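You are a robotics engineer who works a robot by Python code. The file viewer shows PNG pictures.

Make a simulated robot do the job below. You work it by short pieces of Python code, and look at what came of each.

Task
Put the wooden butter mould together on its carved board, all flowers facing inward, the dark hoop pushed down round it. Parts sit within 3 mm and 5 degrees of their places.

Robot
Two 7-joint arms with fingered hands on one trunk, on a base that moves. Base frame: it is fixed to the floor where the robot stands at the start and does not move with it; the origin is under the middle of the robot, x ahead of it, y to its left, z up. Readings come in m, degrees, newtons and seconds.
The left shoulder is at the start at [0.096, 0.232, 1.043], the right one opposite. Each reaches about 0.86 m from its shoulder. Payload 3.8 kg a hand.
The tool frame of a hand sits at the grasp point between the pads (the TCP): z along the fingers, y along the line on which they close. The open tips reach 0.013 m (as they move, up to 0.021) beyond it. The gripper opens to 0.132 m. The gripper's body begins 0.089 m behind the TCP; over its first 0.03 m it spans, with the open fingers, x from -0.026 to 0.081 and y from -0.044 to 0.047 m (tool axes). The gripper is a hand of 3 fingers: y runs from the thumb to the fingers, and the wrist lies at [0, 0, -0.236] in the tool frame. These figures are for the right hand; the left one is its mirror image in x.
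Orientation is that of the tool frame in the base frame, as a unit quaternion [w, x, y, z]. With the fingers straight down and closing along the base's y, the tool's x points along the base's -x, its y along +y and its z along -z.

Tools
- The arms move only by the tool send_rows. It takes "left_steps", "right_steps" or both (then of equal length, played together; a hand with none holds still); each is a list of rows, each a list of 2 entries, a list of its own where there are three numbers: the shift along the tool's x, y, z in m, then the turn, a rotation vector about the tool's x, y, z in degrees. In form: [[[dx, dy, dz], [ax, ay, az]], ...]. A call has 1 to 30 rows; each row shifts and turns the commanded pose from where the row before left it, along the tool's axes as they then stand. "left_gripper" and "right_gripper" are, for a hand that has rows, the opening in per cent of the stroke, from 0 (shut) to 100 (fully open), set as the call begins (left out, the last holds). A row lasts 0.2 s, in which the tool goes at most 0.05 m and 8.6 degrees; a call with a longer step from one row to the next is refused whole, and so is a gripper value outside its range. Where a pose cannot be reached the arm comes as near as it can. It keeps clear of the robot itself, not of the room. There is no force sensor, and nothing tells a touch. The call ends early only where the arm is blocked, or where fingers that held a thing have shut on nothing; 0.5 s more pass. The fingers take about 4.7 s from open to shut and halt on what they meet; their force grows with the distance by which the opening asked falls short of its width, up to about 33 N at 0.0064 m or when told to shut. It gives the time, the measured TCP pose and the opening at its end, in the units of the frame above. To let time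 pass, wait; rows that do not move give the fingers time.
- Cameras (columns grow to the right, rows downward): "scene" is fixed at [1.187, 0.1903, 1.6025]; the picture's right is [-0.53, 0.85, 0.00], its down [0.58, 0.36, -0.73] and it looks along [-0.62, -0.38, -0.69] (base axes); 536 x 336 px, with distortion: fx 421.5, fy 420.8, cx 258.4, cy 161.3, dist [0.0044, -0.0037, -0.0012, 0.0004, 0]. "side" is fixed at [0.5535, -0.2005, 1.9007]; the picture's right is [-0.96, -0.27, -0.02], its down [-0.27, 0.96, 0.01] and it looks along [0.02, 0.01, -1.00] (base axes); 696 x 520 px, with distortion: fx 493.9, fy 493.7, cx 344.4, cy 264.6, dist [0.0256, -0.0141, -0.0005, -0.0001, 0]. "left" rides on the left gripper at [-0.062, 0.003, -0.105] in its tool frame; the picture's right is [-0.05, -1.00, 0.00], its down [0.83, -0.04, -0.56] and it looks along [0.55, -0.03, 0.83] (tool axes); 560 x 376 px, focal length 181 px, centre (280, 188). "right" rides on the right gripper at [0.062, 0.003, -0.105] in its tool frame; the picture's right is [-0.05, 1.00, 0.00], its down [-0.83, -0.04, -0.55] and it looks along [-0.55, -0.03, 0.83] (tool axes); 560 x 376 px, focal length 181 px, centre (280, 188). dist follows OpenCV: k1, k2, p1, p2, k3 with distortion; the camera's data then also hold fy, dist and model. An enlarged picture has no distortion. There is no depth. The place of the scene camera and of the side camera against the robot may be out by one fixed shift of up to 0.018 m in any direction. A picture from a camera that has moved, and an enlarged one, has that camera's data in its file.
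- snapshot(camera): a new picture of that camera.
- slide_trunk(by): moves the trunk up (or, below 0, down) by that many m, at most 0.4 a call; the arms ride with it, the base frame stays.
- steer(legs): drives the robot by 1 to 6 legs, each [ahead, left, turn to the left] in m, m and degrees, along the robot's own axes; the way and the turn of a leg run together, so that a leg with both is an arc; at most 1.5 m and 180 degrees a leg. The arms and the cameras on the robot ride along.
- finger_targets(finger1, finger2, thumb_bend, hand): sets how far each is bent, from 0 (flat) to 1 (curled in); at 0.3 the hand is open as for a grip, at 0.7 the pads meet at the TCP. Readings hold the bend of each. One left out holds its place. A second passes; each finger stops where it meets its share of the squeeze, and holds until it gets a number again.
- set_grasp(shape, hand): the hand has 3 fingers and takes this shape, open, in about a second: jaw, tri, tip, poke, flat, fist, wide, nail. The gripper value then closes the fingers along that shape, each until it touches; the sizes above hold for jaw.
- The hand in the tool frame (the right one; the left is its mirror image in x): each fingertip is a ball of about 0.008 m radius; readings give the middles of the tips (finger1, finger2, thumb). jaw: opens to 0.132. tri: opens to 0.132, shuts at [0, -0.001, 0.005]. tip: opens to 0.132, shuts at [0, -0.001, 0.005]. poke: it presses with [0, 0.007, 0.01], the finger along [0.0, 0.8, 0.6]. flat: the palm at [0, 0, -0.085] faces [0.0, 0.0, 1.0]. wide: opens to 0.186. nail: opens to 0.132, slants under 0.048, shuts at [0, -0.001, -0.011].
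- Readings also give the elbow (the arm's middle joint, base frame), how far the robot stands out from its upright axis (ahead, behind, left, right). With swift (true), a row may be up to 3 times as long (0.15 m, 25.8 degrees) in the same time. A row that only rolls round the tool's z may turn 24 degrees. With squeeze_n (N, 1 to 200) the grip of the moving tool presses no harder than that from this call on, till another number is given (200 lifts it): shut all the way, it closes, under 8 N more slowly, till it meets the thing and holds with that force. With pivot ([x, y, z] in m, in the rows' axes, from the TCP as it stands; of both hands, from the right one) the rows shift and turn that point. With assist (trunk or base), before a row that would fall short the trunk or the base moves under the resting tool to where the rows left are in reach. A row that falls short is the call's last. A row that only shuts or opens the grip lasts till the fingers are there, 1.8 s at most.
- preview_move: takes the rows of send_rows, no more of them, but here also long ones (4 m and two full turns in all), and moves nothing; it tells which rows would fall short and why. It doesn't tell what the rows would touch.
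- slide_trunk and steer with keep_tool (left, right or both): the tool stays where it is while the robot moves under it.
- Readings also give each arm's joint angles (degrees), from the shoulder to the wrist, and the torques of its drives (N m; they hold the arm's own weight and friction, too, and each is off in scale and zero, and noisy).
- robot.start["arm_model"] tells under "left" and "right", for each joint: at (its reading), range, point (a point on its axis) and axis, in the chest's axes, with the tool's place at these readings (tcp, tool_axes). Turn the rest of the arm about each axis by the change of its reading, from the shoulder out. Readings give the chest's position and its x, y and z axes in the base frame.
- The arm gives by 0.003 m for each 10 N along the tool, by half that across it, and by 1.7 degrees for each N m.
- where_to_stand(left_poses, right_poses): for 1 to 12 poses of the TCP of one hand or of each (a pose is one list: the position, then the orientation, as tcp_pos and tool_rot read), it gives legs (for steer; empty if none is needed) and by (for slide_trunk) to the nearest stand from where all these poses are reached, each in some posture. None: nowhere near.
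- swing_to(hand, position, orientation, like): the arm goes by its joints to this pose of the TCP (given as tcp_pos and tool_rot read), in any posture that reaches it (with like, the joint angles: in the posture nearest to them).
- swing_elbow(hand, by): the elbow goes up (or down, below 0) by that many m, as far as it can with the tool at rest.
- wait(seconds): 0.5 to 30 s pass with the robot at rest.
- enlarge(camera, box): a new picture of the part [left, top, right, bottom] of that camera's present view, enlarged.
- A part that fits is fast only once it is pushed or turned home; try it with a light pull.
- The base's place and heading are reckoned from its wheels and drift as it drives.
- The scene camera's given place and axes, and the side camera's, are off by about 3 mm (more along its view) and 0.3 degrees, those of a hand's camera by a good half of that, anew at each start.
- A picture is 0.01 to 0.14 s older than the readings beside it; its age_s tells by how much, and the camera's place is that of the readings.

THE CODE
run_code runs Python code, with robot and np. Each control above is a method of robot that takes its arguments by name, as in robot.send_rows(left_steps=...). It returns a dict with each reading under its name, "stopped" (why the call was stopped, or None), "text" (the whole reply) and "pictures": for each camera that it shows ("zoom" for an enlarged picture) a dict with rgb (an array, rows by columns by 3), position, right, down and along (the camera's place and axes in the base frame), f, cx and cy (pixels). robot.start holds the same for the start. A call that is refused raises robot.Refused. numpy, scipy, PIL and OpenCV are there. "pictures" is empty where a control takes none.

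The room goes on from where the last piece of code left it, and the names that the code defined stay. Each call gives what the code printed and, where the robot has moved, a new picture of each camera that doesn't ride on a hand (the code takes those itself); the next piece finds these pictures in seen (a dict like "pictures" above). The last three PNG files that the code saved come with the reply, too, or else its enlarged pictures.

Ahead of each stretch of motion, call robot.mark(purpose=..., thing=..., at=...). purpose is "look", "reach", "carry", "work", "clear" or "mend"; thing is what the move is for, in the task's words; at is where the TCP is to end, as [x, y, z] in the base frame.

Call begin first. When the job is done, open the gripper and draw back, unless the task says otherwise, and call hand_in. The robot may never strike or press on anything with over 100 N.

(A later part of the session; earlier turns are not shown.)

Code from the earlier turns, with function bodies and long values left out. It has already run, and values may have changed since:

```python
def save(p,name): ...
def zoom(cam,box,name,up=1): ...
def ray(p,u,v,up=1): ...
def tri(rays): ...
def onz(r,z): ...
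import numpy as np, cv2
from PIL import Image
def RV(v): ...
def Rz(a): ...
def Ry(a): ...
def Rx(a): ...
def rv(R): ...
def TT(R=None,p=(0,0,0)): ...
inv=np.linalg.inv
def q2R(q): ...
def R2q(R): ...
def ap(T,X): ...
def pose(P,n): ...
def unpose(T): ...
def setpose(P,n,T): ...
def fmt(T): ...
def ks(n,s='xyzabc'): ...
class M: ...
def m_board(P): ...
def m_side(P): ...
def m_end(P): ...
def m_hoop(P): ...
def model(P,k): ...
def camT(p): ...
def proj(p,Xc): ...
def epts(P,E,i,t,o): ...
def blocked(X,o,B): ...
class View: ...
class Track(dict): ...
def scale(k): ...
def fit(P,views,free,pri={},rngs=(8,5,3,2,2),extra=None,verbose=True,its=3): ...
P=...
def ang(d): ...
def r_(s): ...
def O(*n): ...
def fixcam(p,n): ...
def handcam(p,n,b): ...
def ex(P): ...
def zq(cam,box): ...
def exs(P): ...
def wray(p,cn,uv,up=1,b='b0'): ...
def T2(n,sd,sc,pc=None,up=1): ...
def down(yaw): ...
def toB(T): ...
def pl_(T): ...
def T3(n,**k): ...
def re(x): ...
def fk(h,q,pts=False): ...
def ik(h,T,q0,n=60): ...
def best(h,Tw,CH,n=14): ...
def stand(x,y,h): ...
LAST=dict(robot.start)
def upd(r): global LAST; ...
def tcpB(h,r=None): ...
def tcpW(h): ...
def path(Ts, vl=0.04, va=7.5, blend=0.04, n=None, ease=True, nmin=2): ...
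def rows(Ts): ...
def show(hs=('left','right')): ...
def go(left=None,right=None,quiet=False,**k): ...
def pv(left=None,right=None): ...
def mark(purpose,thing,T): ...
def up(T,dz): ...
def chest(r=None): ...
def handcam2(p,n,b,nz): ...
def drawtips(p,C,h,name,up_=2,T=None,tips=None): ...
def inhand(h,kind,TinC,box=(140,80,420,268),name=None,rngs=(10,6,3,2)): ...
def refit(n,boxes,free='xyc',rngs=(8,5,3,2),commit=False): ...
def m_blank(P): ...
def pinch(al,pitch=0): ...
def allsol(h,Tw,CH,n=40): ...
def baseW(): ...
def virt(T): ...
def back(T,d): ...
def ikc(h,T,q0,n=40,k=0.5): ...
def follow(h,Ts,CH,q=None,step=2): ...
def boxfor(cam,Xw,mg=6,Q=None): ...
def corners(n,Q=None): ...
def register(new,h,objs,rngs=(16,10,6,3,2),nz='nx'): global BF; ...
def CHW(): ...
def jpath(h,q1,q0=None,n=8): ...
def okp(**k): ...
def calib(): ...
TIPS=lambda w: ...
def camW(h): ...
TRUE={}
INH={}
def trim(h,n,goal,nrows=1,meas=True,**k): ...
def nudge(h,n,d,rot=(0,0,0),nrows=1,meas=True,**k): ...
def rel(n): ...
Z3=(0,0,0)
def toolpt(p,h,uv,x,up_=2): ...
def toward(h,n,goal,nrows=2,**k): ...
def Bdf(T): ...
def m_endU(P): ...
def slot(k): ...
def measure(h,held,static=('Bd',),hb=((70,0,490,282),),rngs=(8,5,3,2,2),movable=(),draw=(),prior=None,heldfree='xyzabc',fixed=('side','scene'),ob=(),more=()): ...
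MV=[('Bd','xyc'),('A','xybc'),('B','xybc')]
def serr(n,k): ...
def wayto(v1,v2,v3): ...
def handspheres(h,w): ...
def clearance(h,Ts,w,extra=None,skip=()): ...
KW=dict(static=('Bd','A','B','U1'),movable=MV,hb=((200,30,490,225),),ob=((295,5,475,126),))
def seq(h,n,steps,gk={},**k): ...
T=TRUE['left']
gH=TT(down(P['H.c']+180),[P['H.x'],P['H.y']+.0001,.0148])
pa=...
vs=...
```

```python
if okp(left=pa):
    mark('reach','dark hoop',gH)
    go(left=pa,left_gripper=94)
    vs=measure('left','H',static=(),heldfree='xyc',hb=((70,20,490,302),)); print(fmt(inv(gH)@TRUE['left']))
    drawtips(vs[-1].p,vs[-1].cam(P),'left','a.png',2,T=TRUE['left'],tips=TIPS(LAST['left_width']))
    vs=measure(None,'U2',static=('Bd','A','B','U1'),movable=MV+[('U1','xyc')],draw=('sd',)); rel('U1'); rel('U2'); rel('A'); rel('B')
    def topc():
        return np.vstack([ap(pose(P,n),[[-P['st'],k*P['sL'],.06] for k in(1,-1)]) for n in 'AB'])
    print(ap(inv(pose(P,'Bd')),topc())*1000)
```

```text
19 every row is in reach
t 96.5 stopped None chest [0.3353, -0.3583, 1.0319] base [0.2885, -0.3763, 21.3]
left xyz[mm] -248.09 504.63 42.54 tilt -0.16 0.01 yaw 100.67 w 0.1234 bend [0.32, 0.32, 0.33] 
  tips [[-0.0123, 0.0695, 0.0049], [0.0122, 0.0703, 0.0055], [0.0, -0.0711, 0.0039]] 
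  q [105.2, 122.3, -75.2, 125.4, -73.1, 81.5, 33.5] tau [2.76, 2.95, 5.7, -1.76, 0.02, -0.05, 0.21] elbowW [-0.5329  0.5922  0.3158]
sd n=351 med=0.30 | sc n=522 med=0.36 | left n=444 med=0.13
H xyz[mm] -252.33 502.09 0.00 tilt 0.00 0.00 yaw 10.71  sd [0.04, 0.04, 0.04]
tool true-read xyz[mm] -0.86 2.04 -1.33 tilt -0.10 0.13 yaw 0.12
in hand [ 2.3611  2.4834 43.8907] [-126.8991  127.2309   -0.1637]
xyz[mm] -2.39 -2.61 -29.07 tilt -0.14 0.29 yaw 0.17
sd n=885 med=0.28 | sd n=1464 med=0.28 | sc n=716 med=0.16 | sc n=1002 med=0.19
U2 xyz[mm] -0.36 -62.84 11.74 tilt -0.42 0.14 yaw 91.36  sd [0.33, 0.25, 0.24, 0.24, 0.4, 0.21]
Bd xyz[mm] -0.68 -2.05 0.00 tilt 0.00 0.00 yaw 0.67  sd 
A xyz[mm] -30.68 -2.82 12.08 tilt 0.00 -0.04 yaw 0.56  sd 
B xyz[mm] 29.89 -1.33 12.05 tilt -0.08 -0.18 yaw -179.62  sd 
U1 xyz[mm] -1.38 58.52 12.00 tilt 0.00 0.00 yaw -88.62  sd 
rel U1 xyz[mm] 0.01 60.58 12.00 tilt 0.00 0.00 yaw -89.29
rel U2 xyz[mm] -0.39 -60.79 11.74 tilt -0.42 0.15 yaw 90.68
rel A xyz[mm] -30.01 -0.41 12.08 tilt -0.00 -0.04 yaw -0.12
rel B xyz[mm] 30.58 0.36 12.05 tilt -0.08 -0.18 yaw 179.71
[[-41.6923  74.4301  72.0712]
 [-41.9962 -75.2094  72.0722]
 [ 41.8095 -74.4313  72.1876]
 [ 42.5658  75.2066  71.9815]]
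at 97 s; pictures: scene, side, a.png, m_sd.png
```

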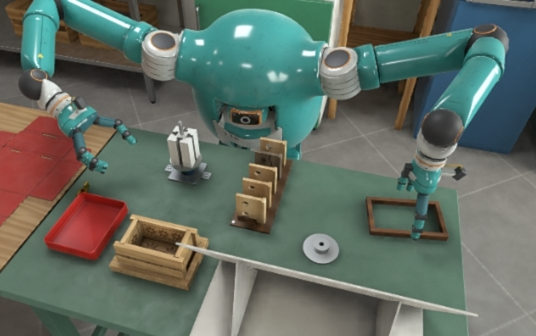

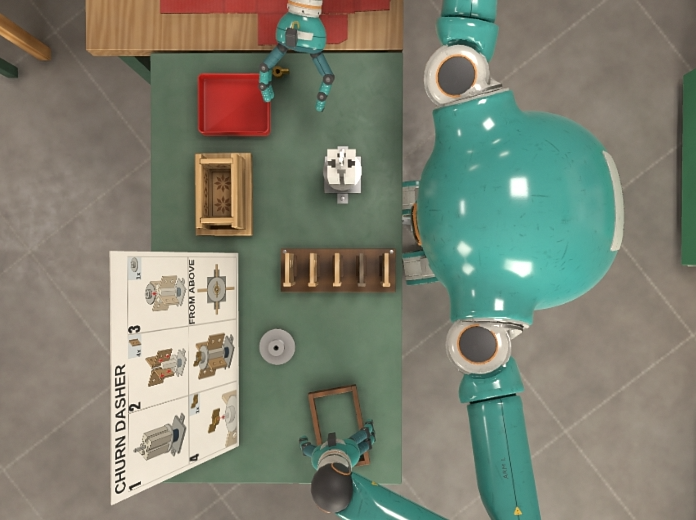

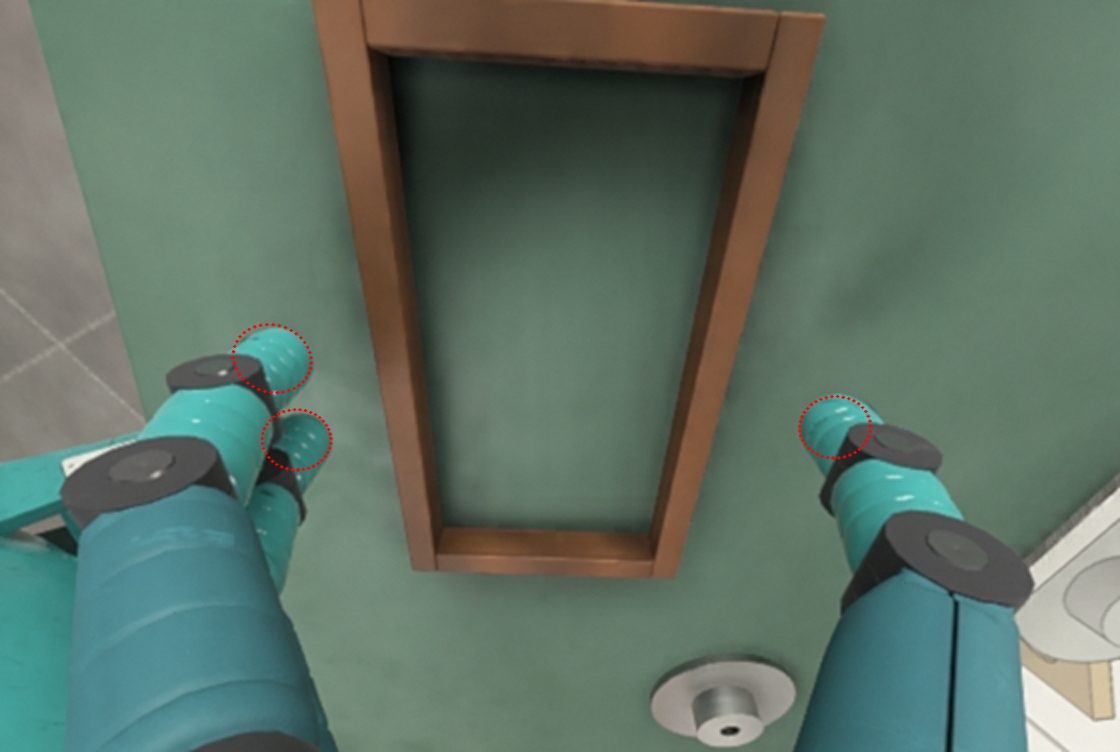

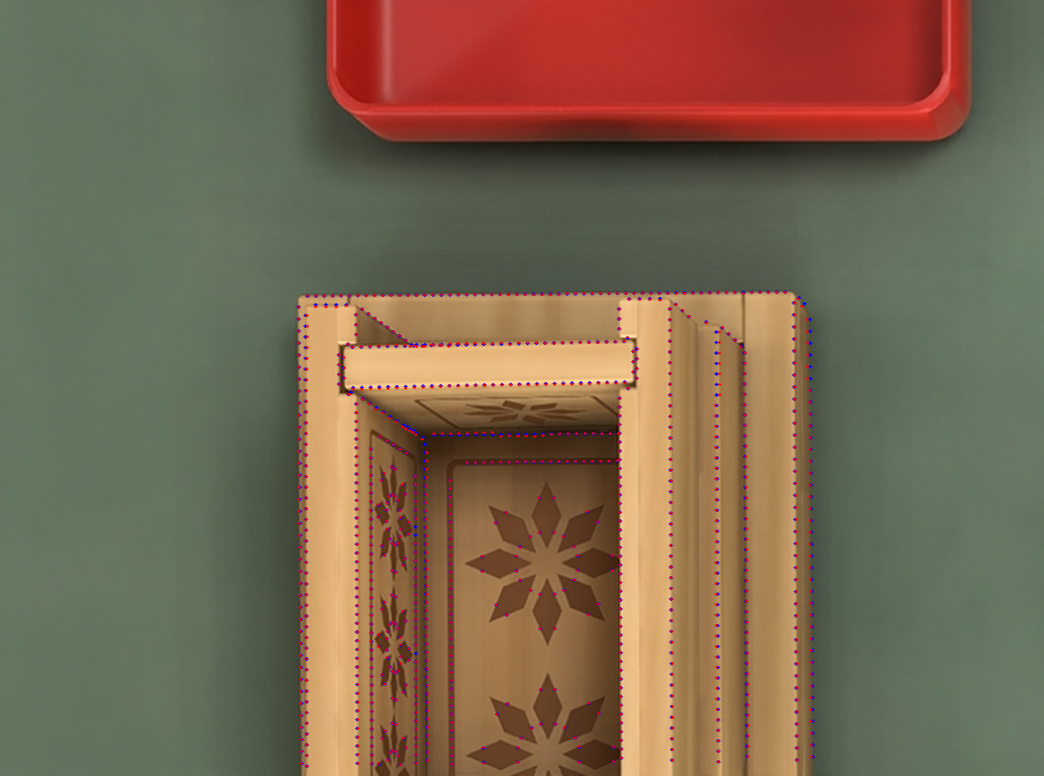

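```python
g=up(gH,-.0008)@TT(Rx(-.5))
go(left=path([TRUE['left'],up(g,.014),g],n=4,blend=.01),quiet=True)
go(left=[g]*3,left_gripper=74,squeeze_n=12)
vs=measure('left','H',static=(),hb=((50,0,510,309),)); print(fmt(inv(gH)@TRUE['left']))
for t in LAST['left_fingertips']: print('tip in hoop frame',ap(inv(pose(P,'H'))@TRUE['left'],t))
Image.fromarray(vs[-1].p['rgb']).save('a.png'); Image.fromarray(vs[1].p['rgb']).save('b.png')
```

```text
t 98.8 stopped None chest [0.3352, -0.3585, 1.0319] base [0.2885, -0.3763, 21.3]
left xyz[mm] -249.28 500.09 13.64 tilt 0.10 0.40 yaw 100.77 w 0.1038 bend [0.39, 0.39, 0.39] 
  tips [[-0.013, 0.0585, 0.005], [0.0124, 0.0586, 0.0054], [-0.0002, -0.0589, 0.0047]] 
  q [101.9, 121.0, -77.5, 127.1, -76.5, 76.7, 35.4] tau [2.33, 3.84, 4.63, -1.54, 0.17, 0.02, 0.14] elbowW [-0.5228  0.5922  0.3128]
sd n=325 med=0.26 | sc n=501 med=0.28 | left n=455 med=0.15
H xyz[mm] -251.49 502.26 -0.20 tilt -0.06 0.12 yaw 10.64  sd [0.06, 0.05, 0.09, 0.06, 0.08, 0.05]
tool true-read xyz[mm] -1.39 2.16 0.07 tilt -0.08 -0.00 yaw 0.18
in hand [-1.1101 -0.5082 13.7898] [-127.1661  127.2663    0.5989]
xyz[mm] 1.33 -0.47 1.21 tilt -0.46 -0.18 yaw 0.14
tip in hoop frame [-0.0589  0.0119  0.0092]
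tip in hoop frame [-0.0591 -0.0135  0.0087]
tip in hoop frame [ 0.0584 -0.001   0.0087]
at 99 s; pictures: scene, side, a.png, b.png
```

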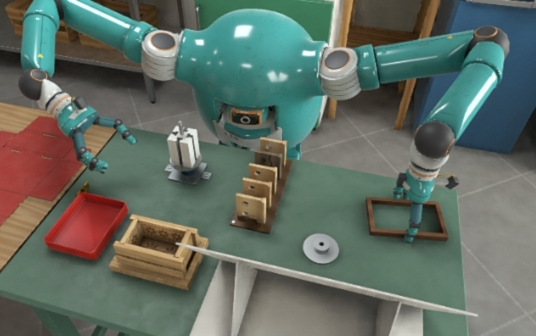

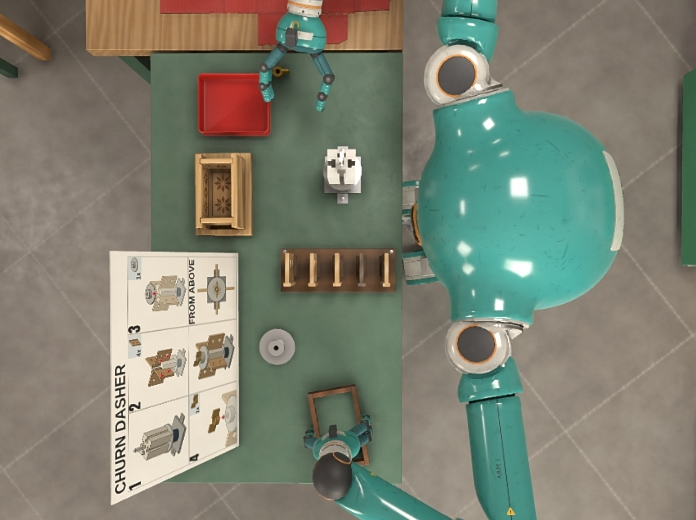

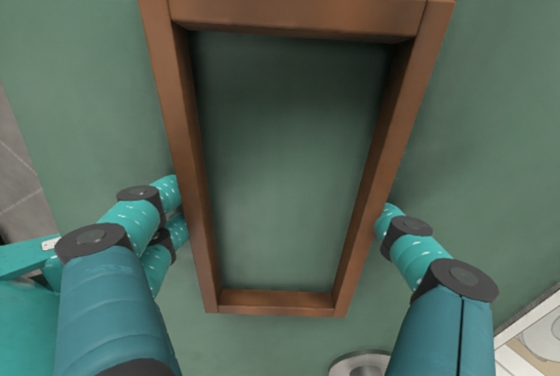

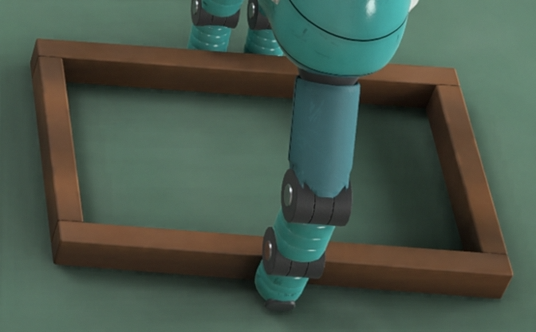

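```python
def hgoal():
    c=topc(); e0=(c[1]+c[2])/2; e1=(c[0]+c[3])/2; return TT(Rz(ang(e1-e0)-90),[*c.mean(0)[:2],.046])
GH=hgoal(); print(fmt(GH)); Ii=inv(INH['left']); To=pose(P,'H')
hov=GH@TT(Rx(3),[0,-.002,.0385])
way=[To,TT(None,[.003,-.005,.04])@To,TT(Rz(7),[-.18,.33,.125]),TT(Rz(3),[-.085,.075,.122]),up(hov,.022),hov]
pa=path([w@Ii for w in way],vl=.036,blend=.03)
exh=np.array([[*ap(INH['left'],[x,y,.008]),.009] for x in(-.048,0,.048) for y in(-.08,-.04,0,.04,.08) if x or abs(y)>.07])
clearance('left',pa[1:],.104,exh,skip=('hoop','plate'))
if okp(left=pa):
    mark('carry','dark hoop',GH@Ii)
    go(left=pa)
    setpose(P,'H',tcpW('left')@TT(None,[-.0005,.001,-.001])@INH['left'])
    KW=dict(static=('Bd','A','B','U1','U2'),movable=[('Bd','xyc'),('A','xybc'),('B','xybc'),('U1','xyc'),('U2','xyc')],hb=((70,0,490,282),),ob=((295,10,475,131),))
    vs=measure('left','H',draw=('sc','right','left'),rngs=(12,8,5,3,2,2),**KW)
    def herr():
        c=ap(inv(pose(P,'H')),topc())*1000
        for nm,q in zip(('A+','A-','B-','B+'),c): print(nm,'gap x %.2f  gap y %.2f  depth in hoop %.2f'%(P['hix']*1000-abs(q[0]),P['hiy']*1000-abs(q[1]),q[2]))
        print('hoop vs goal',fmt(inv(hgoal())@pose(P,'H')))
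    herr()
```

```text
xyz[mm] -0.51 -2.05 46.00 tilt 0.00 0.00 yaw 0.47
{'table': (18, 0), 'rack': (34, 14), 'sideA': (9, 19), 'sideB': (9, 19), 'sheet': (19, 16)}
20 every row is in reach
t 103.3 stopped None chest [0.3359, -0.3588, 1.0301] base [0.2885, -0.3763, 21.3]
left xyz[mm] 1.67 -8.54 96.34 tilt 2.98 0.26 yaw 90.79 w 0.1037 bend [0.39, 0.39, 0.39] 
  tips [[-0.013, 0.0585, 0.005], [0.0124, 0.0586, 0.0054], [-0.0002, -0.0589, 0.0047]] 
  q [135.7, 13.7, -76.5, 42.9, -81.2, 100.1, 54.4] tau [16.65, 5.77, 4.17, -1.08, 0.02, -0.09, 0.21] elbowW [-0.1938  0.1985  0.2898]
sd n=543 med=0.32 | sd n=466 med=0.33 | sc n=1032 med=0.19 | sc n=1115 med=0.22 | right n=977 med=0.47 | left n=1191 med=0.23
H xyz[mm] 1.20 -5.63 84.04 tilt 2.82 0.12 yaw 0.80  sd [0.04, 0.04, 0.06, 0.04, 0.06, 0.03]
Bd xyz[mm] -0.68 -1.97 0.00 tilt 0.00 0.00 yaw 0.70  sd 
A xyz[mm] -30.78 -2.77 12.08 tilt 0.00 0.14 yaw 0.60  sd 
B xyz[mm] 29.83 -1.25 12.05 tilt -0.08 -0.12 yaw -179.59  sd 
U1 xyz[mm] -1.65 58.53 12.00 tilt 0.00 0.00 yaw -88.58  sd 
U2 xyz[mm] -0.24 -62.59 11.74 tilt -0.42 0.14 yaw 91.36  sd 
tool true-read xyz[mm] -1.18 0.91 -1.42 tilt -0.04 0.02 yaw 0.04
in hand [-1.1061 -0.5346 13.8531] [-127.1979  127.3281    0.3536]
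A+ gap x -0.69  gap y -1.83  depth in hoop -15.83
A- gap x -1.21  gap y 3.66  depth in hoop -8.47
B- gap x 2.76  gap y 4.30  depth in hoop -8.31
B+ gap x 1.72  gap y -2.46  depth in hoop -15.87
hoop vs goal xyz[mm] 1.63 -3.65 38.04 tilt 2.82 0.10 yaw 0.30
at 103 s; pictures: scene, side, m_sc.png, m_right.png, m_left.png
```

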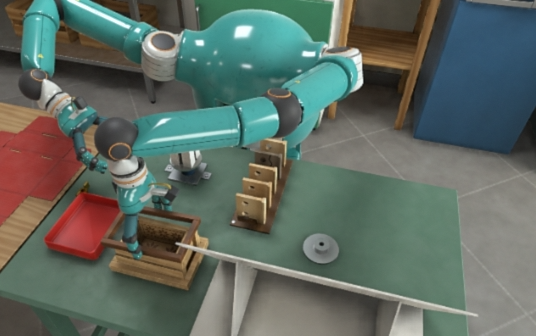

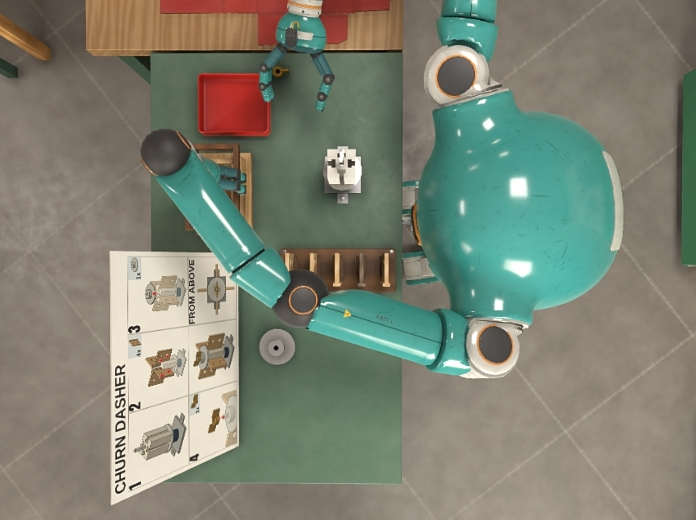

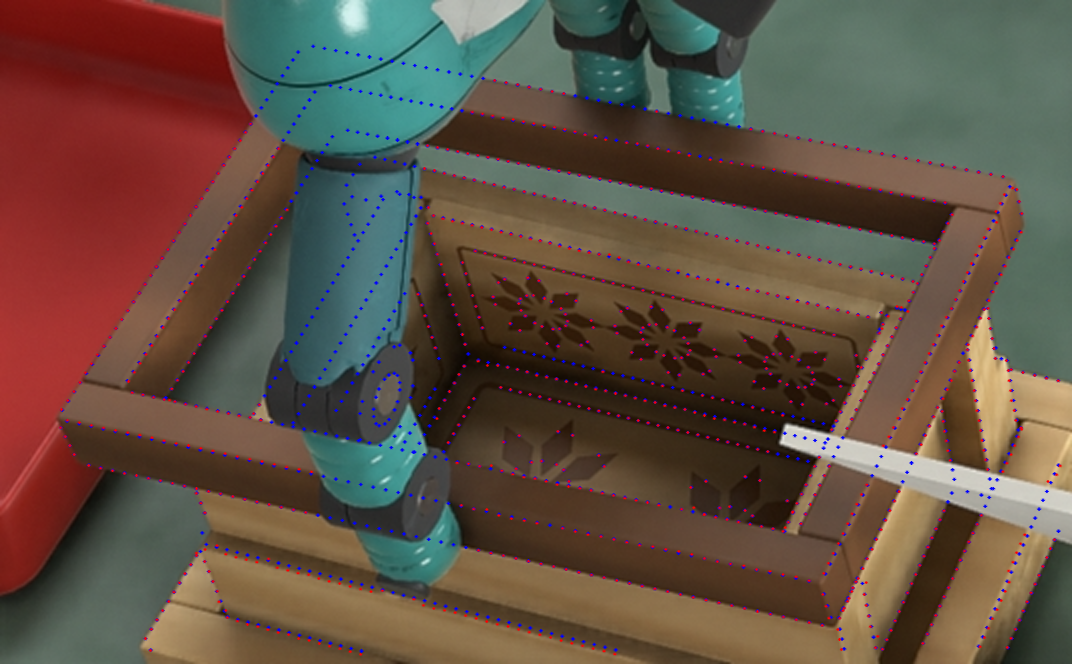

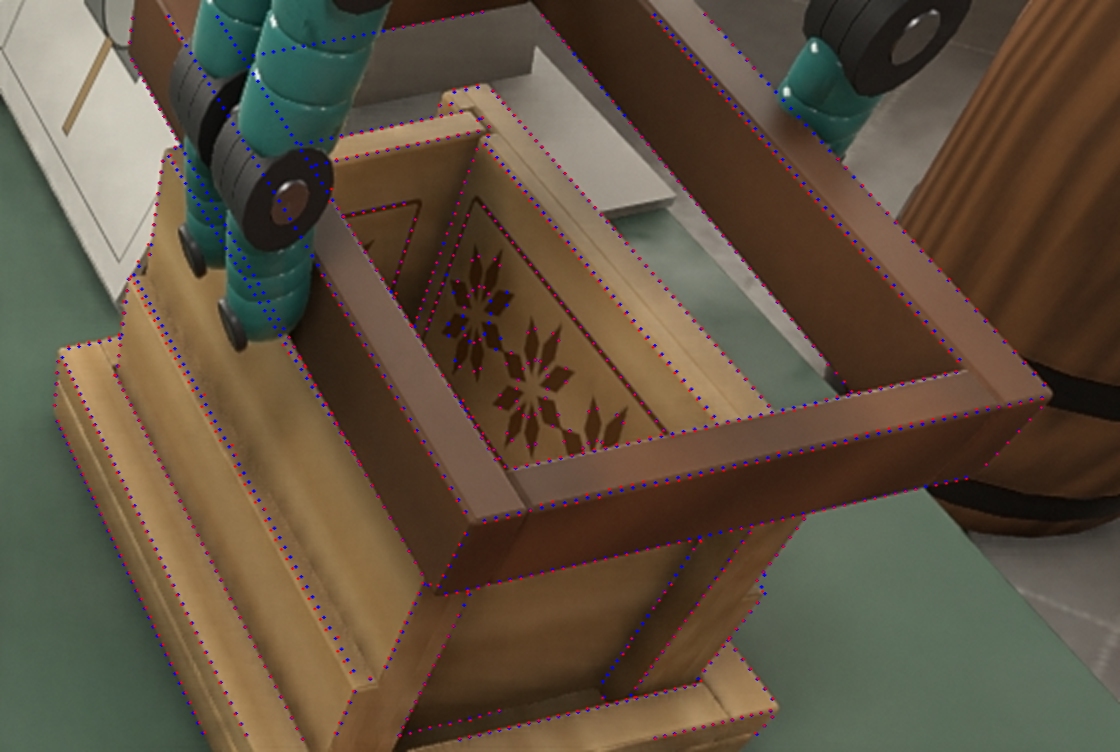

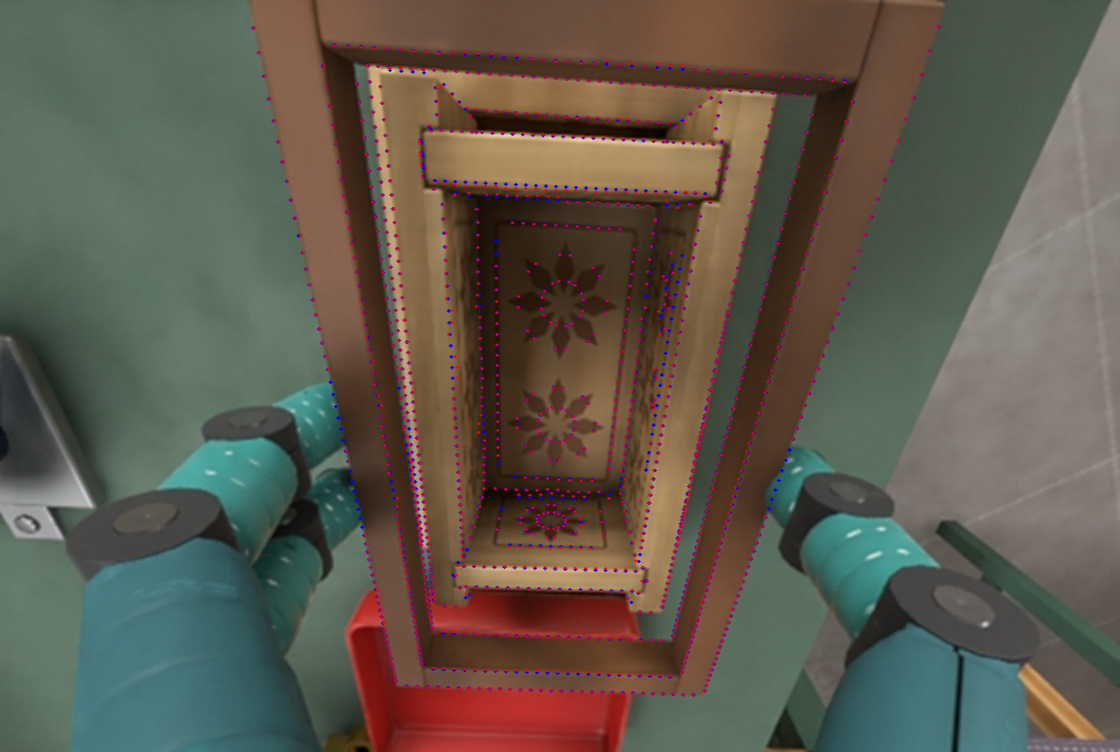

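```python
vs=toward('left','H',hgoal()@TT(Rx(2.8),[0,-.0016,.0312]),**KW); herr()
Image.fromarray(vs[-1].p['rgb']).save('a.png'); Image.fromarray(vs[-2].p['rgb']).save('b.png')
```

```text
tau [17.06, 5.35, 4.36, -1.12, 0.08, -0.01, 0.14] w 0.1037 t 104.1
sd n=549 med=0.40 | sd n=502 med=0.32 | sc n=1053 med=0.20 | sc n=1115 med=0.20 | right n=1061 med=0.36 | left n=1204 med=0.22
H xyz[mm] -0.46 -2.43 76.83 tilt 2.77 0.04 yaw 0.31  sd [0.04, 0.04, 0.05, 0.04, 0.06, 0.03]
Bd xyz[mm] -0.69 -1.98 0.00 tilt 0.00 0.00 yaw 0.68  sd 
A xyz[mm] -30.84 -2.80 12.08 tilt 0.00 0.19 yaw 0.60  sd 
B xyz[mm] 29.71 -1.24 12.05 tilt -0.08 -0.00 yaw -179.60  sd 
U1 xyz[mm] -1.49 58.58 12.00 tilt 0.00 0.00 yaw -88.65  sd 
U2 xyz[mm] -0.31 -62.57 11.74 tilt -0.42 0.14 yaw 91.36  sd 
tool true-read xyz[mm] -0.81 2.28 -1.07 tilt -0.05 0.10 yaw -0.04
in hand [-1.123  -0.5563 13.8951] [ 127.2048 -127.327    -0.377 ]
rel H xyz[mm] 0.23 -0.45 76.83 tilt 2.77 0.01 yaw -0.37
tool err xyz[mm] -0.03 1.15 -0.33 tilt 0.01 0.01 yaw -0.19
A+ gap x 0.26  gap y 1.40  depth in hoop -8.32
A- gap x 1.02  gap y 0.42  depth in hoop -1.11
B- gap x 0.53  gap y 1.81  depth in hoop -1.10
B+ gap x 0.77  gap y 0.02  depth in hoop -8.52
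hoop vs goal xyz[mm] 0.00 -0.43 30.83 tilt 2.77 0.02 yaw -0.19
at 104 s; pictures: scene, side, a.png, b.png
```

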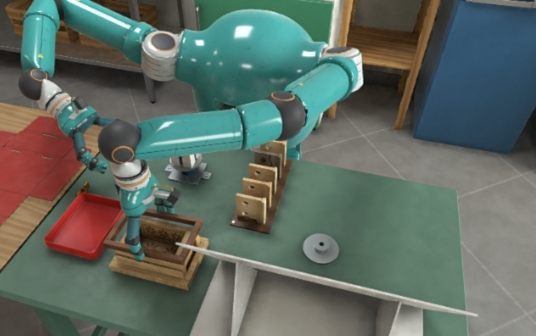

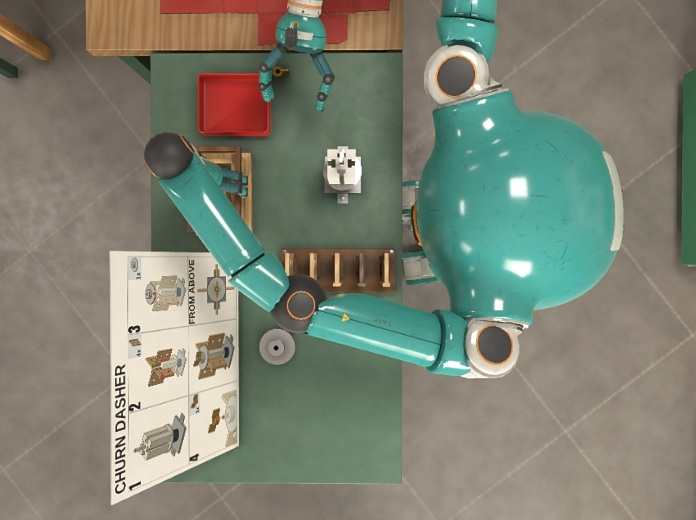

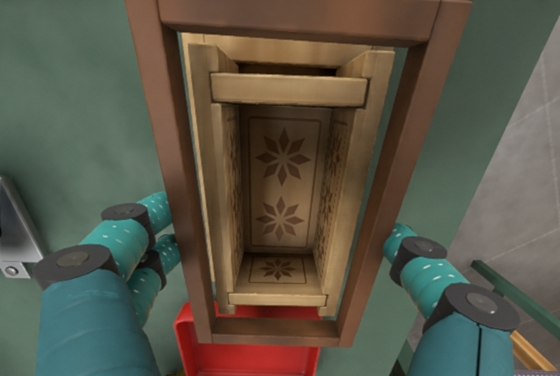

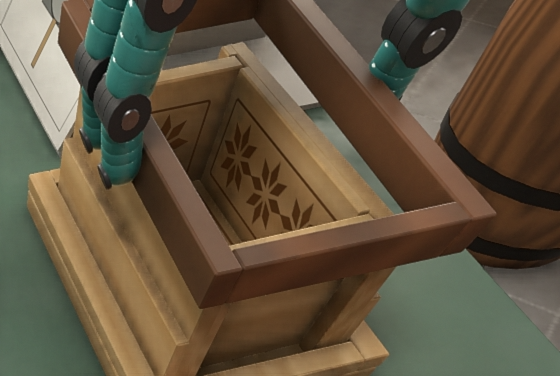

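```python
vs=seq('left','H',[((0,-.8,-2),(0,0,.1)),((0,0,-3),Z3)],**KW); herr()
Image.fromarray(vs[-1].p['rgb']).save('a.png'); Image.fromarray(vs[-2].p['rgb']).save('b.png')
```

```text
tau [16.9, 4.76, 4.41, -1.29, 0.11, -0.02, 0.15] w 0.1036 t 104.8
sd n=540 med=0.42 | sd n=493 med=0.32 | sc n=1098 med=0.21 | sc n=1150 med=0.22 | right n=1051 med=0.33 | left n=1223 med=0.23
H xyz[mm] -0.96 -2.95 72.34 tilt 1.15 -0.02 yaw 0.32  sd [0.03, 0.04, 0.05, 0.04, 0.06, 0.03]
Bd xyz[mm] -0.68 -1.97 0.00 tilt 0.00 0.00 yaw 0.69  sd 
A xyz[mm] -30.83 -2.80 12.08 tilt 0.00 0.20 yaw 0.58  sd 
B xyz[mm] 29.73 -1.23 12.05 tilt -0.08 -0.09 yaw -179.57  sd 
U1 xyz[mm] -1.55 58.54 12.00 tilt 0.00 0.00 yaw -88.66  sd 
U2 xyz[mm] -0.32 -62.60 11.74 tilt -0.42 0.14 yaw 91.43  sd 
tool true-read xyz[mm] -0.59 1.05 -2.79 tilt -0.01 0.19 yaw -0.08
in hand [-0.8464 -0.5536 13.869 ] [ 126.4721 -126.5303   -2.0873]
rel H xyz[mm] -0.29 -0.98 72.34 tilt 1.14 -0.04 yaw -0.37
tool err xyz[mm] -0.51 0.57 0.50 tilt -0.09 -0.04 yaw -0.07
A+ gap x 0.82  gap y 0.59  depth in hoop -1.70
A- gap x 1.51  gap y 1.09  depth in hoop 1.29
B- gap x 0.08  gap y 2.49  depth in hoop 1.27
B+ gap x 0.36  gap y -0.81  depth in hoop -1.93
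hoop vs goal xyz[mm] -0.47 -0.95 26.34 tilt 1.15 -0.03 yaw -0.19
at 105 s; pictures: scene, side, a.png, b.png
```

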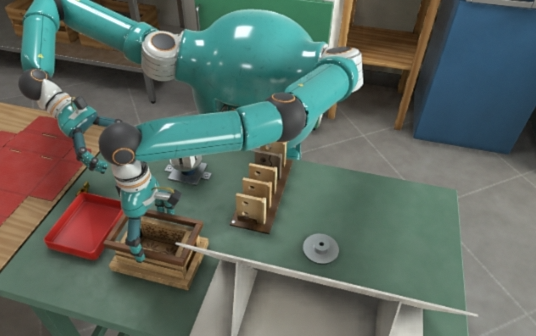

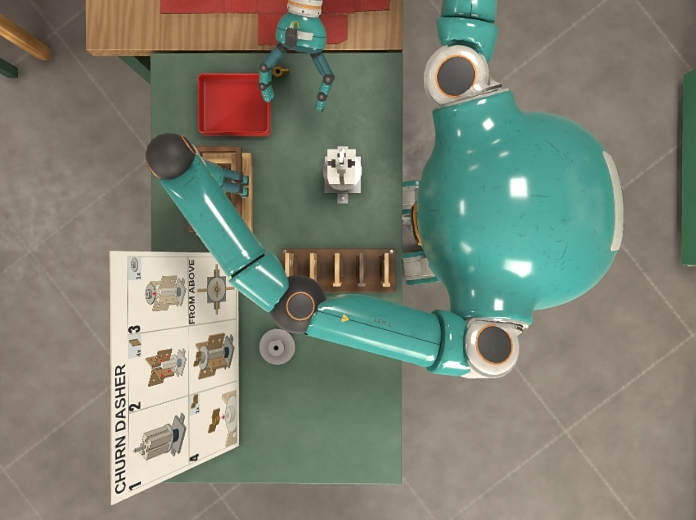

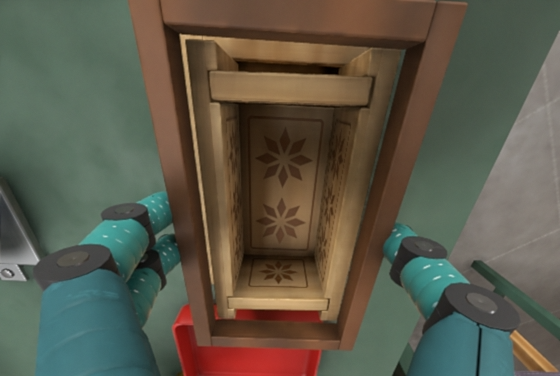

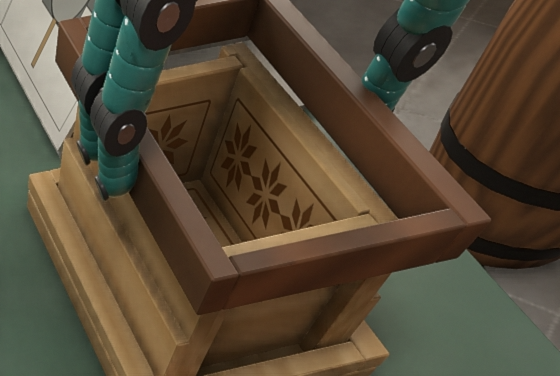

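```python
vs=seq('left','H',[((.7,.5,0),(0,0,.1))],**KW); herr()
Image.fromarray(vs[-1].p['rgb']).save('a.png'); Image.fromarray(vs[-2].p['rgb']).save('b.png')
```

```text
tau [17.35, 4.62, 4.32, -1.49, 0.05, 0.04, 0.12] w 0.1036 t 105.3
sd n=523 med=0.34 | sd n=477 med=0.35 | sc n=1102 med=0.20 | sc n=1138 med=0.21 | right n=1066 med=0.32 | left n=1152 med=0.24
H xyz[mm] 0.03 -2.45 71.96 tilt 2.76 0.10 yaw 0.33  sd [0.03, 0.04, 0.05, 0.04, 0.06, 0.03]
Bd xyz[mm] -0.70 -1.97 0.00 tilt 0.00 0.00 yaw 0.70  sd 
A xyz[mm] -30.90 -2.79 12.08 tilt 0.00 0.27 yaw 0.58  sd 
B xyz[mm] 29.70 -1.28 12.05 tilt -0.08 -0.02 yaw -179.57  sd 
U1 xyz[mm] -1.52 58.54 12.00 tilt 0.00 0.00 yaw -88.60  sd 
U2 xyz[mm] -0.42 -62.65 11.74 tilt -0.42 0.14 yaw 91.37  sd 
tool true-read xyz[mm] -1.41 1.50 -1.48 tilt -0.14 0.13 yaw -0.05
in hand [-1.0772 -0.5389 13.903 ] [-127.1853  127.3383    0.3855]
rel H xyz[mm] 0.72 -0.49 71.96 tilt 2.76 0.07 yaw -0.37
tool err xyz[mm] 0.33 -0.24 -0.36 tilt 0.06 0.13 yaw -0.12
A+ gap x -0.14  gap y 1.11  depth in hoop -3.47
A- gap x 0.51  gap y 0.70  depth in hoop 3.72
B- gap x 1.04  gap y 2.02  depth in hoop 3.81
B+ gap x 1.29  gap y -0.19  depth in hoop -3.60
hoop vs goal xyz[mm] 0.49 -0.45 25.96 tilt 2.76 0.08 yaw -0.18
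at 105 s; pictures: scene, side, a.png, b.png
```

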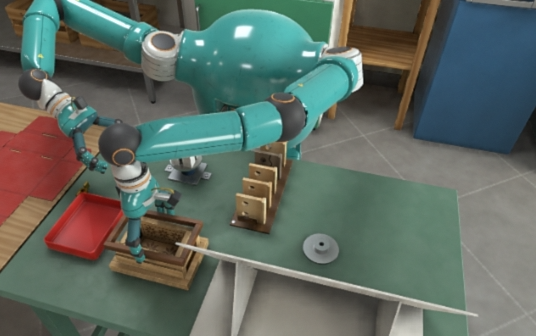

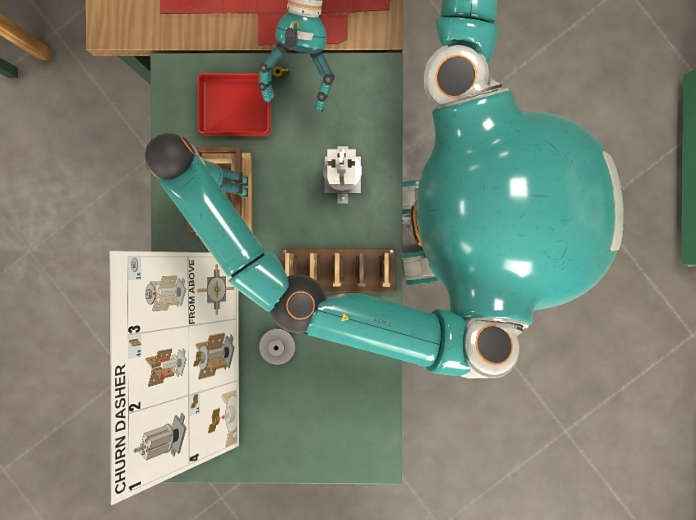

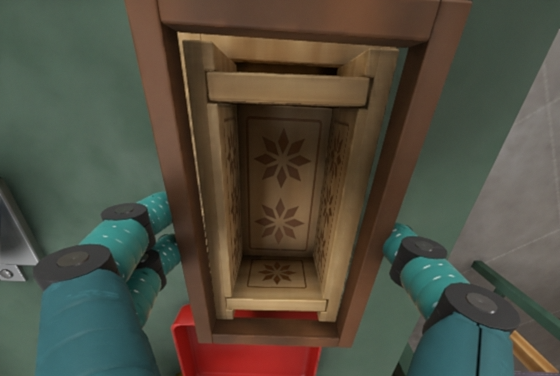

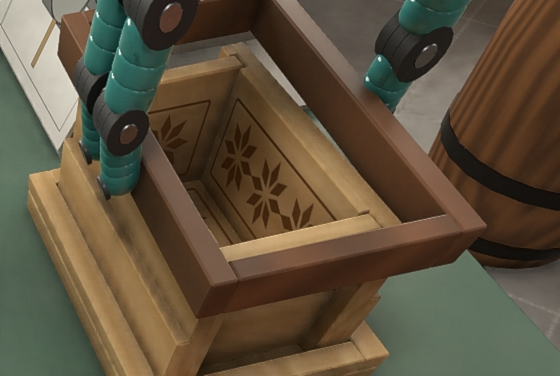

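```python
vs=seq('left','H',[((-.4,1.4,0),(0,0,.2)),((0,0,-1.8),(-1.35,0,0)),((0,0,-1.8),(-1.35,0,0))],**KW); herr(); rel('A'); rel('B')
Image.fromarray(vs[-1].p['rgb']).save('a.png'); Image.fromarray(vs[2].p['rgb']).save('b.png')
```

```text
tau [17.09, 4.51, 4.57, -1.35, 0.04, 0.12, 0.13] w 0.1036 t 106.3
sd n=597 med=0.37 | sd n=539 med=0.33 | sc n=1063 med=0.21 | sc n=1097 med=0.24 | right n=1039 med=0.39 | left n=1124 med=0.25
H xyz[mm] -0.93 -0.59 68.29 tilt -0.03 0.01 yaw 0.74  sd [0.04, 0.04, 0.05, 0.04, 0.07, 0.03]
Bd xyz[mm] -0.65 -1.81 0.00 tilt 0.00 0.00 yaw 0.73  sd 
A xyz[mm] -30.66 -1.40 12.08 tilt 0.00 0.04 yaw 0.70  sd 
B xyz[mm] 29.80 -0.73 12.05 tilt -0.08 -0.39 yaw -179.53  sd 
U1 xyz[mm] -1.74 58.76 12.00 tilt 0.00 0.00 yaw -88.91  sd 
U2 xyz[mm] -0.28 -61.85 11.74 tilt -0.42 0.14 yaw 90.71  sd 
tool true-read xyz[mm] -0.42 0.75 -1.80 tilt -0.09 0.13 yaw 0.10
in hand [-1.0006 -0.4616 13.86  ] [ 127.1734 -127.2882   -0.8364]
rel H xyz[mm] -0.27 1.22 68.29 tilt -0.03 0.01 yaw 0.01
tool err xyz[mm] -0.47 0.49 -0.11 tilt 0.18 0.04 yaw 0.23
A+ gap x 1.18  gap y 1.24  depth in hoop 3.82
A- gap x 1.09  gap y 0.40  depth in hoop 3.75
B- gap x 0.85  gap y 0.32  depth in hoop 3.91
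B+ gap x 0.14  gap y 1.32  depth in hoop 3.77
hoop vs goal xyz[mm] -0.32 0.46 22.29 tilt -0.03 0.01 yaw 0.15
rel A xyz[mm] -30.00 0.79 12.08 tilt 0.00 0.04 yaw -0.02
rel B xyz[mm] 30.46 0.69 12.05 tilt -0.08 -0.38 yaw 179.74
at 106 s; pictures: scene, side, a.png, b.png
```

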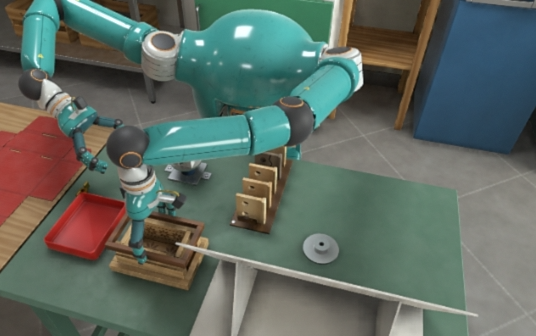

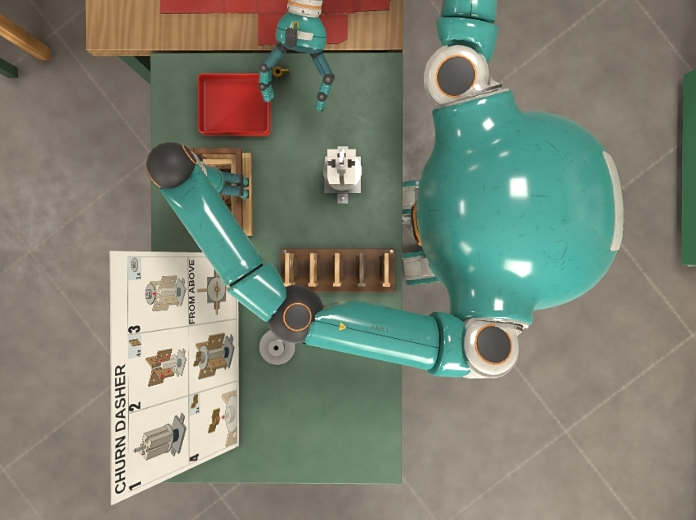

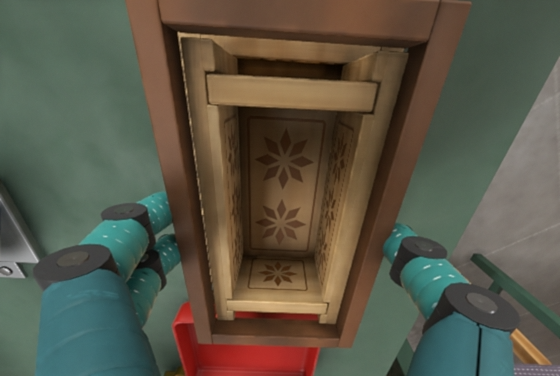

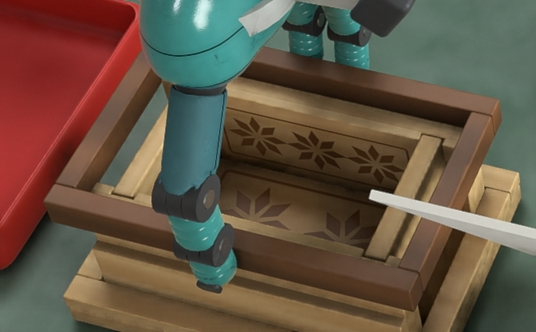

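```python
mark('work','dark hoop',hgoal()@inv(INH['left']))
vs=seq('left','H',[((.25,-.7,-4.5),(0,0,-.1)),((0,0,-7),Z3),((0,0,-6.5),Z3),((0,0,-4),Z3)],**KW); herr(); rel('A'); rel('B'); print(LAST['left_fingertips'])
Image.fromarray(vs[-2].p['rgb']).save('a.png'); Image.fromarray(vs[2].p['rgb']).save('b.png')
```

```text
tau [17.22, 5.46, 4.76, -1.03, 0.0, -0.06, 0.22] w 0.1036 t 107.5
sd n=614 med=0.39 | sd n=614 med=0.39 | sc n=1055 med=0.20 | sc n=993 med=0.19 | right n=968 med=0.36 | left n=1036 med=0.20
H xyz[mm] 0.44 -0.65 46.37 tilt 0.03 0.08 yaw 0.71  sd [0.04, 0.04, 0.06, 0.05, 0.08, 0.04]
Bd xyz[mm] -0.67 -1.83 0.00 tilt 0.00 0.00 yaw 0.69  sd 
A xyz[mm] -30.42 -1.43 12.08 tilt 0.00 0.33 yaw 0.70  sd 
B xyz[mm] 29.67 -0.82 12.05 tilt -0.08 0.06 yaw -179.50  sd 
U1 xyz[mm] -1.06 58.84 12.00 tilt 0.00 0.00 yaw -89.13  sd 
U2 xyz[mm] 0.51 -62.04 11.74 tilt -0.42 0.14 yaw 90.64  sd 
tool true-read xyz[mm] -1.73 0.74 -1.50 tilt -0.25 0.09 yaw 0.10
in hand [-1.0263 -0.5065 13.9929] [ 127.1738 -127.23     -0.8989]
rel H xyz[mm] 1.13 1.17 46.37 tilt 0.03 0.08 yaw 0.02
tool err xyz[mm] 1.10 0.59 0.21 tilt 0.11 0.07 yaw 0.10
A+ gap x 0.28  gap y 1.21  depth in hoop 25.68
A- gap x 0.26  gap y 0.43  depth in hoop 25.75
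B- gap x 1.86  gap y 0.34  depth in hoop 25.86
B+ gap x 1.30  gap y 1.31  depth in hoop 25.58
hoop vs goal xyz[mm] 0.62 0.45 0.37 tilt 0.03 0.08 yaw 0.11
rel A xyz[mm] -29.74 0.76 12.08 tilt 0.00 0.33 yaw 0.01
rel B xyz[mm] 30.35 0.65 12.05 tilt -0.08 0.06 yaw 179.81
[[-0.013, 0.0585, 0.005], [0.0124, 0.0586, 0.0054], [-0.0002, -0.0589, 0.0047]]
at 108 s; pictures: scene, side, a.png, b.png
```

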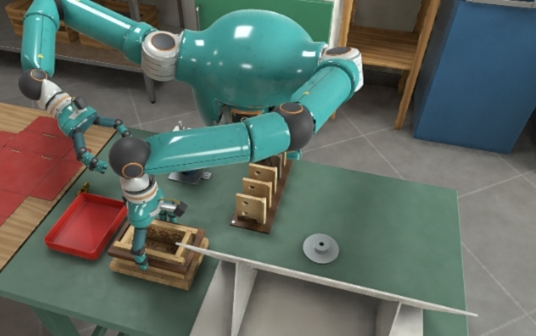

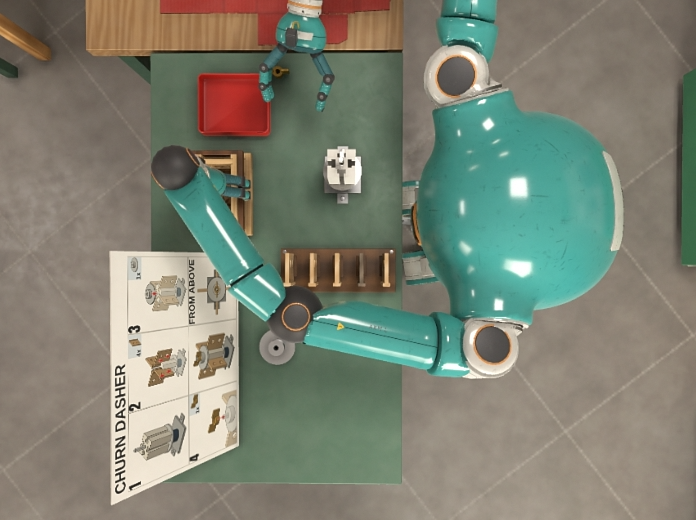

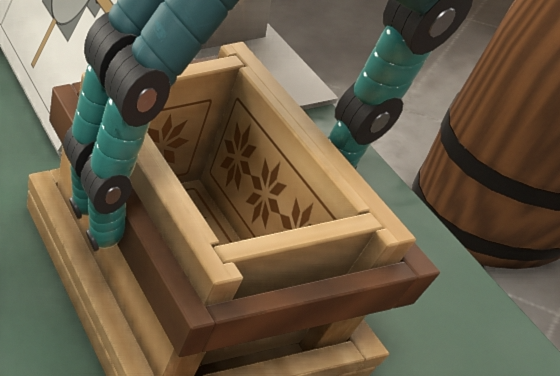

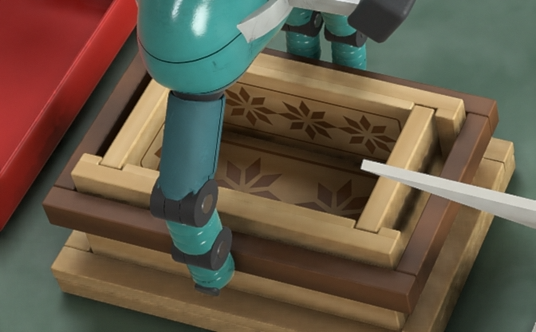

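```python
T=TRUE['left']; t1=TT(None,[-.0009,-.0009,-.0004])@T; t2=up(t1,-.002); t3=up(t2,-.0018)
go(left=[T,t1,t2,t3]); P['H.z']=.0457
vs=measure('left','H',**KW); herr(); rel('H'); rel('A'); rel('B'); print('tool',TRUE['left'][:3,3],t3[:3,3])
Image.fromarray(vs[-2].p['rgb']).save('a.png'); Image.fromarray(vs[2].p['rgb']).save('b.png')
```

```text
t 108.6 stopped None chest [0.3357, -0.3587, 1.0301] base [0.2885, -0.3763, 21.3]
left xyz[mm] 0.66 -4.41 56.14 tilt 0.59 0.17 yaw 90.79 w 0.1031 bend [0.39, 0.4, 0.39] 
  tips [[-0.013, 0.0585, 0.005], [0.0124, 0.0586, 0.0054], [-0.0002, -0.0589, 0.0047]] 
  q [130.7, 17.7, -76.7, 51.8, -82.2, 94.8, 58.1] tau [14.93, 4.13, 4.01, -0.45, 0.26, -0.03, 0.2] elbowW [-0.1841  0.2272  0.2684]
sd n=582 med=0.47 | sd n=583 med=0.49 | sc n=1079 med=0.20 | sc n=994 med=0.17 | right n=944 med=0.37 | left n=1063 med=0.21
H xyz[mm] -0.64 -1.84 43.80 tilt -0.12 -0.01 yaw 0.79  sd [0.04, 0.04, 0.06, 0.05, 0.08, 0.04]
Bd xyz[mm] -0.68 -1.83 0.00 tilt 0.00 0.00 yaw 0.71  sd 
A xyz[mm] -30.58 -1.59 12.08 tilt 0.00 -0.26 yaw 0.74  sd 
B xyz[mm] 29.66 -0.85 12.05 tilt -0.08 0.03 yaw -179.51  sd 
U1 xyz[mm] -1.00 58.82 12.00 tilt 0.00 0.00 yaw -89.10  sd 
U2 xyz[mm] 0.45 -62.04 11.74 tilt -0.42 0.14 yaw 90.70  sd 
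tool true-read xyz[mm] -1.38 1.94 -1.30 tilt -0.09 0.14 yaw 0.06
in hand [-1.1144 -0.7256 13.6668] [ 127.0494 -127.1823   -0.9173]
A+ gap x 0.67  gap y 0.21  depth in hoop 28.39
A- gap x 0.56  gap y 1.44  depth in hoop 28.07
B- gap x 0.87  gap y 1.35  depth in hoop 28.18
B+ gap x 0.10  gap y 0.29  depth in hoop 28.30
hoop vs goal xyz[mm] -0.06 -0.63 -2.20 tilt -0.12 -0.01 yaw 0.17
rel H xyz[mm] 0.04 -0.01 43.80 tilt -0.12 -0.01 yaw 0.08
rel A xyz[mm] -29.89 0.61 12.08 tilt -0.00 -0.26 yaw 0.04
rel B xyz[mm] 30.35 0.60 12.05 tilt -0.08 0.03 yaw 179.79
tool [-0.0013 -0.0031  0.0575] [-0.0008 -0.0027  0.0562]
at 109 s; pictures: scene, side, a.png, b.png
```

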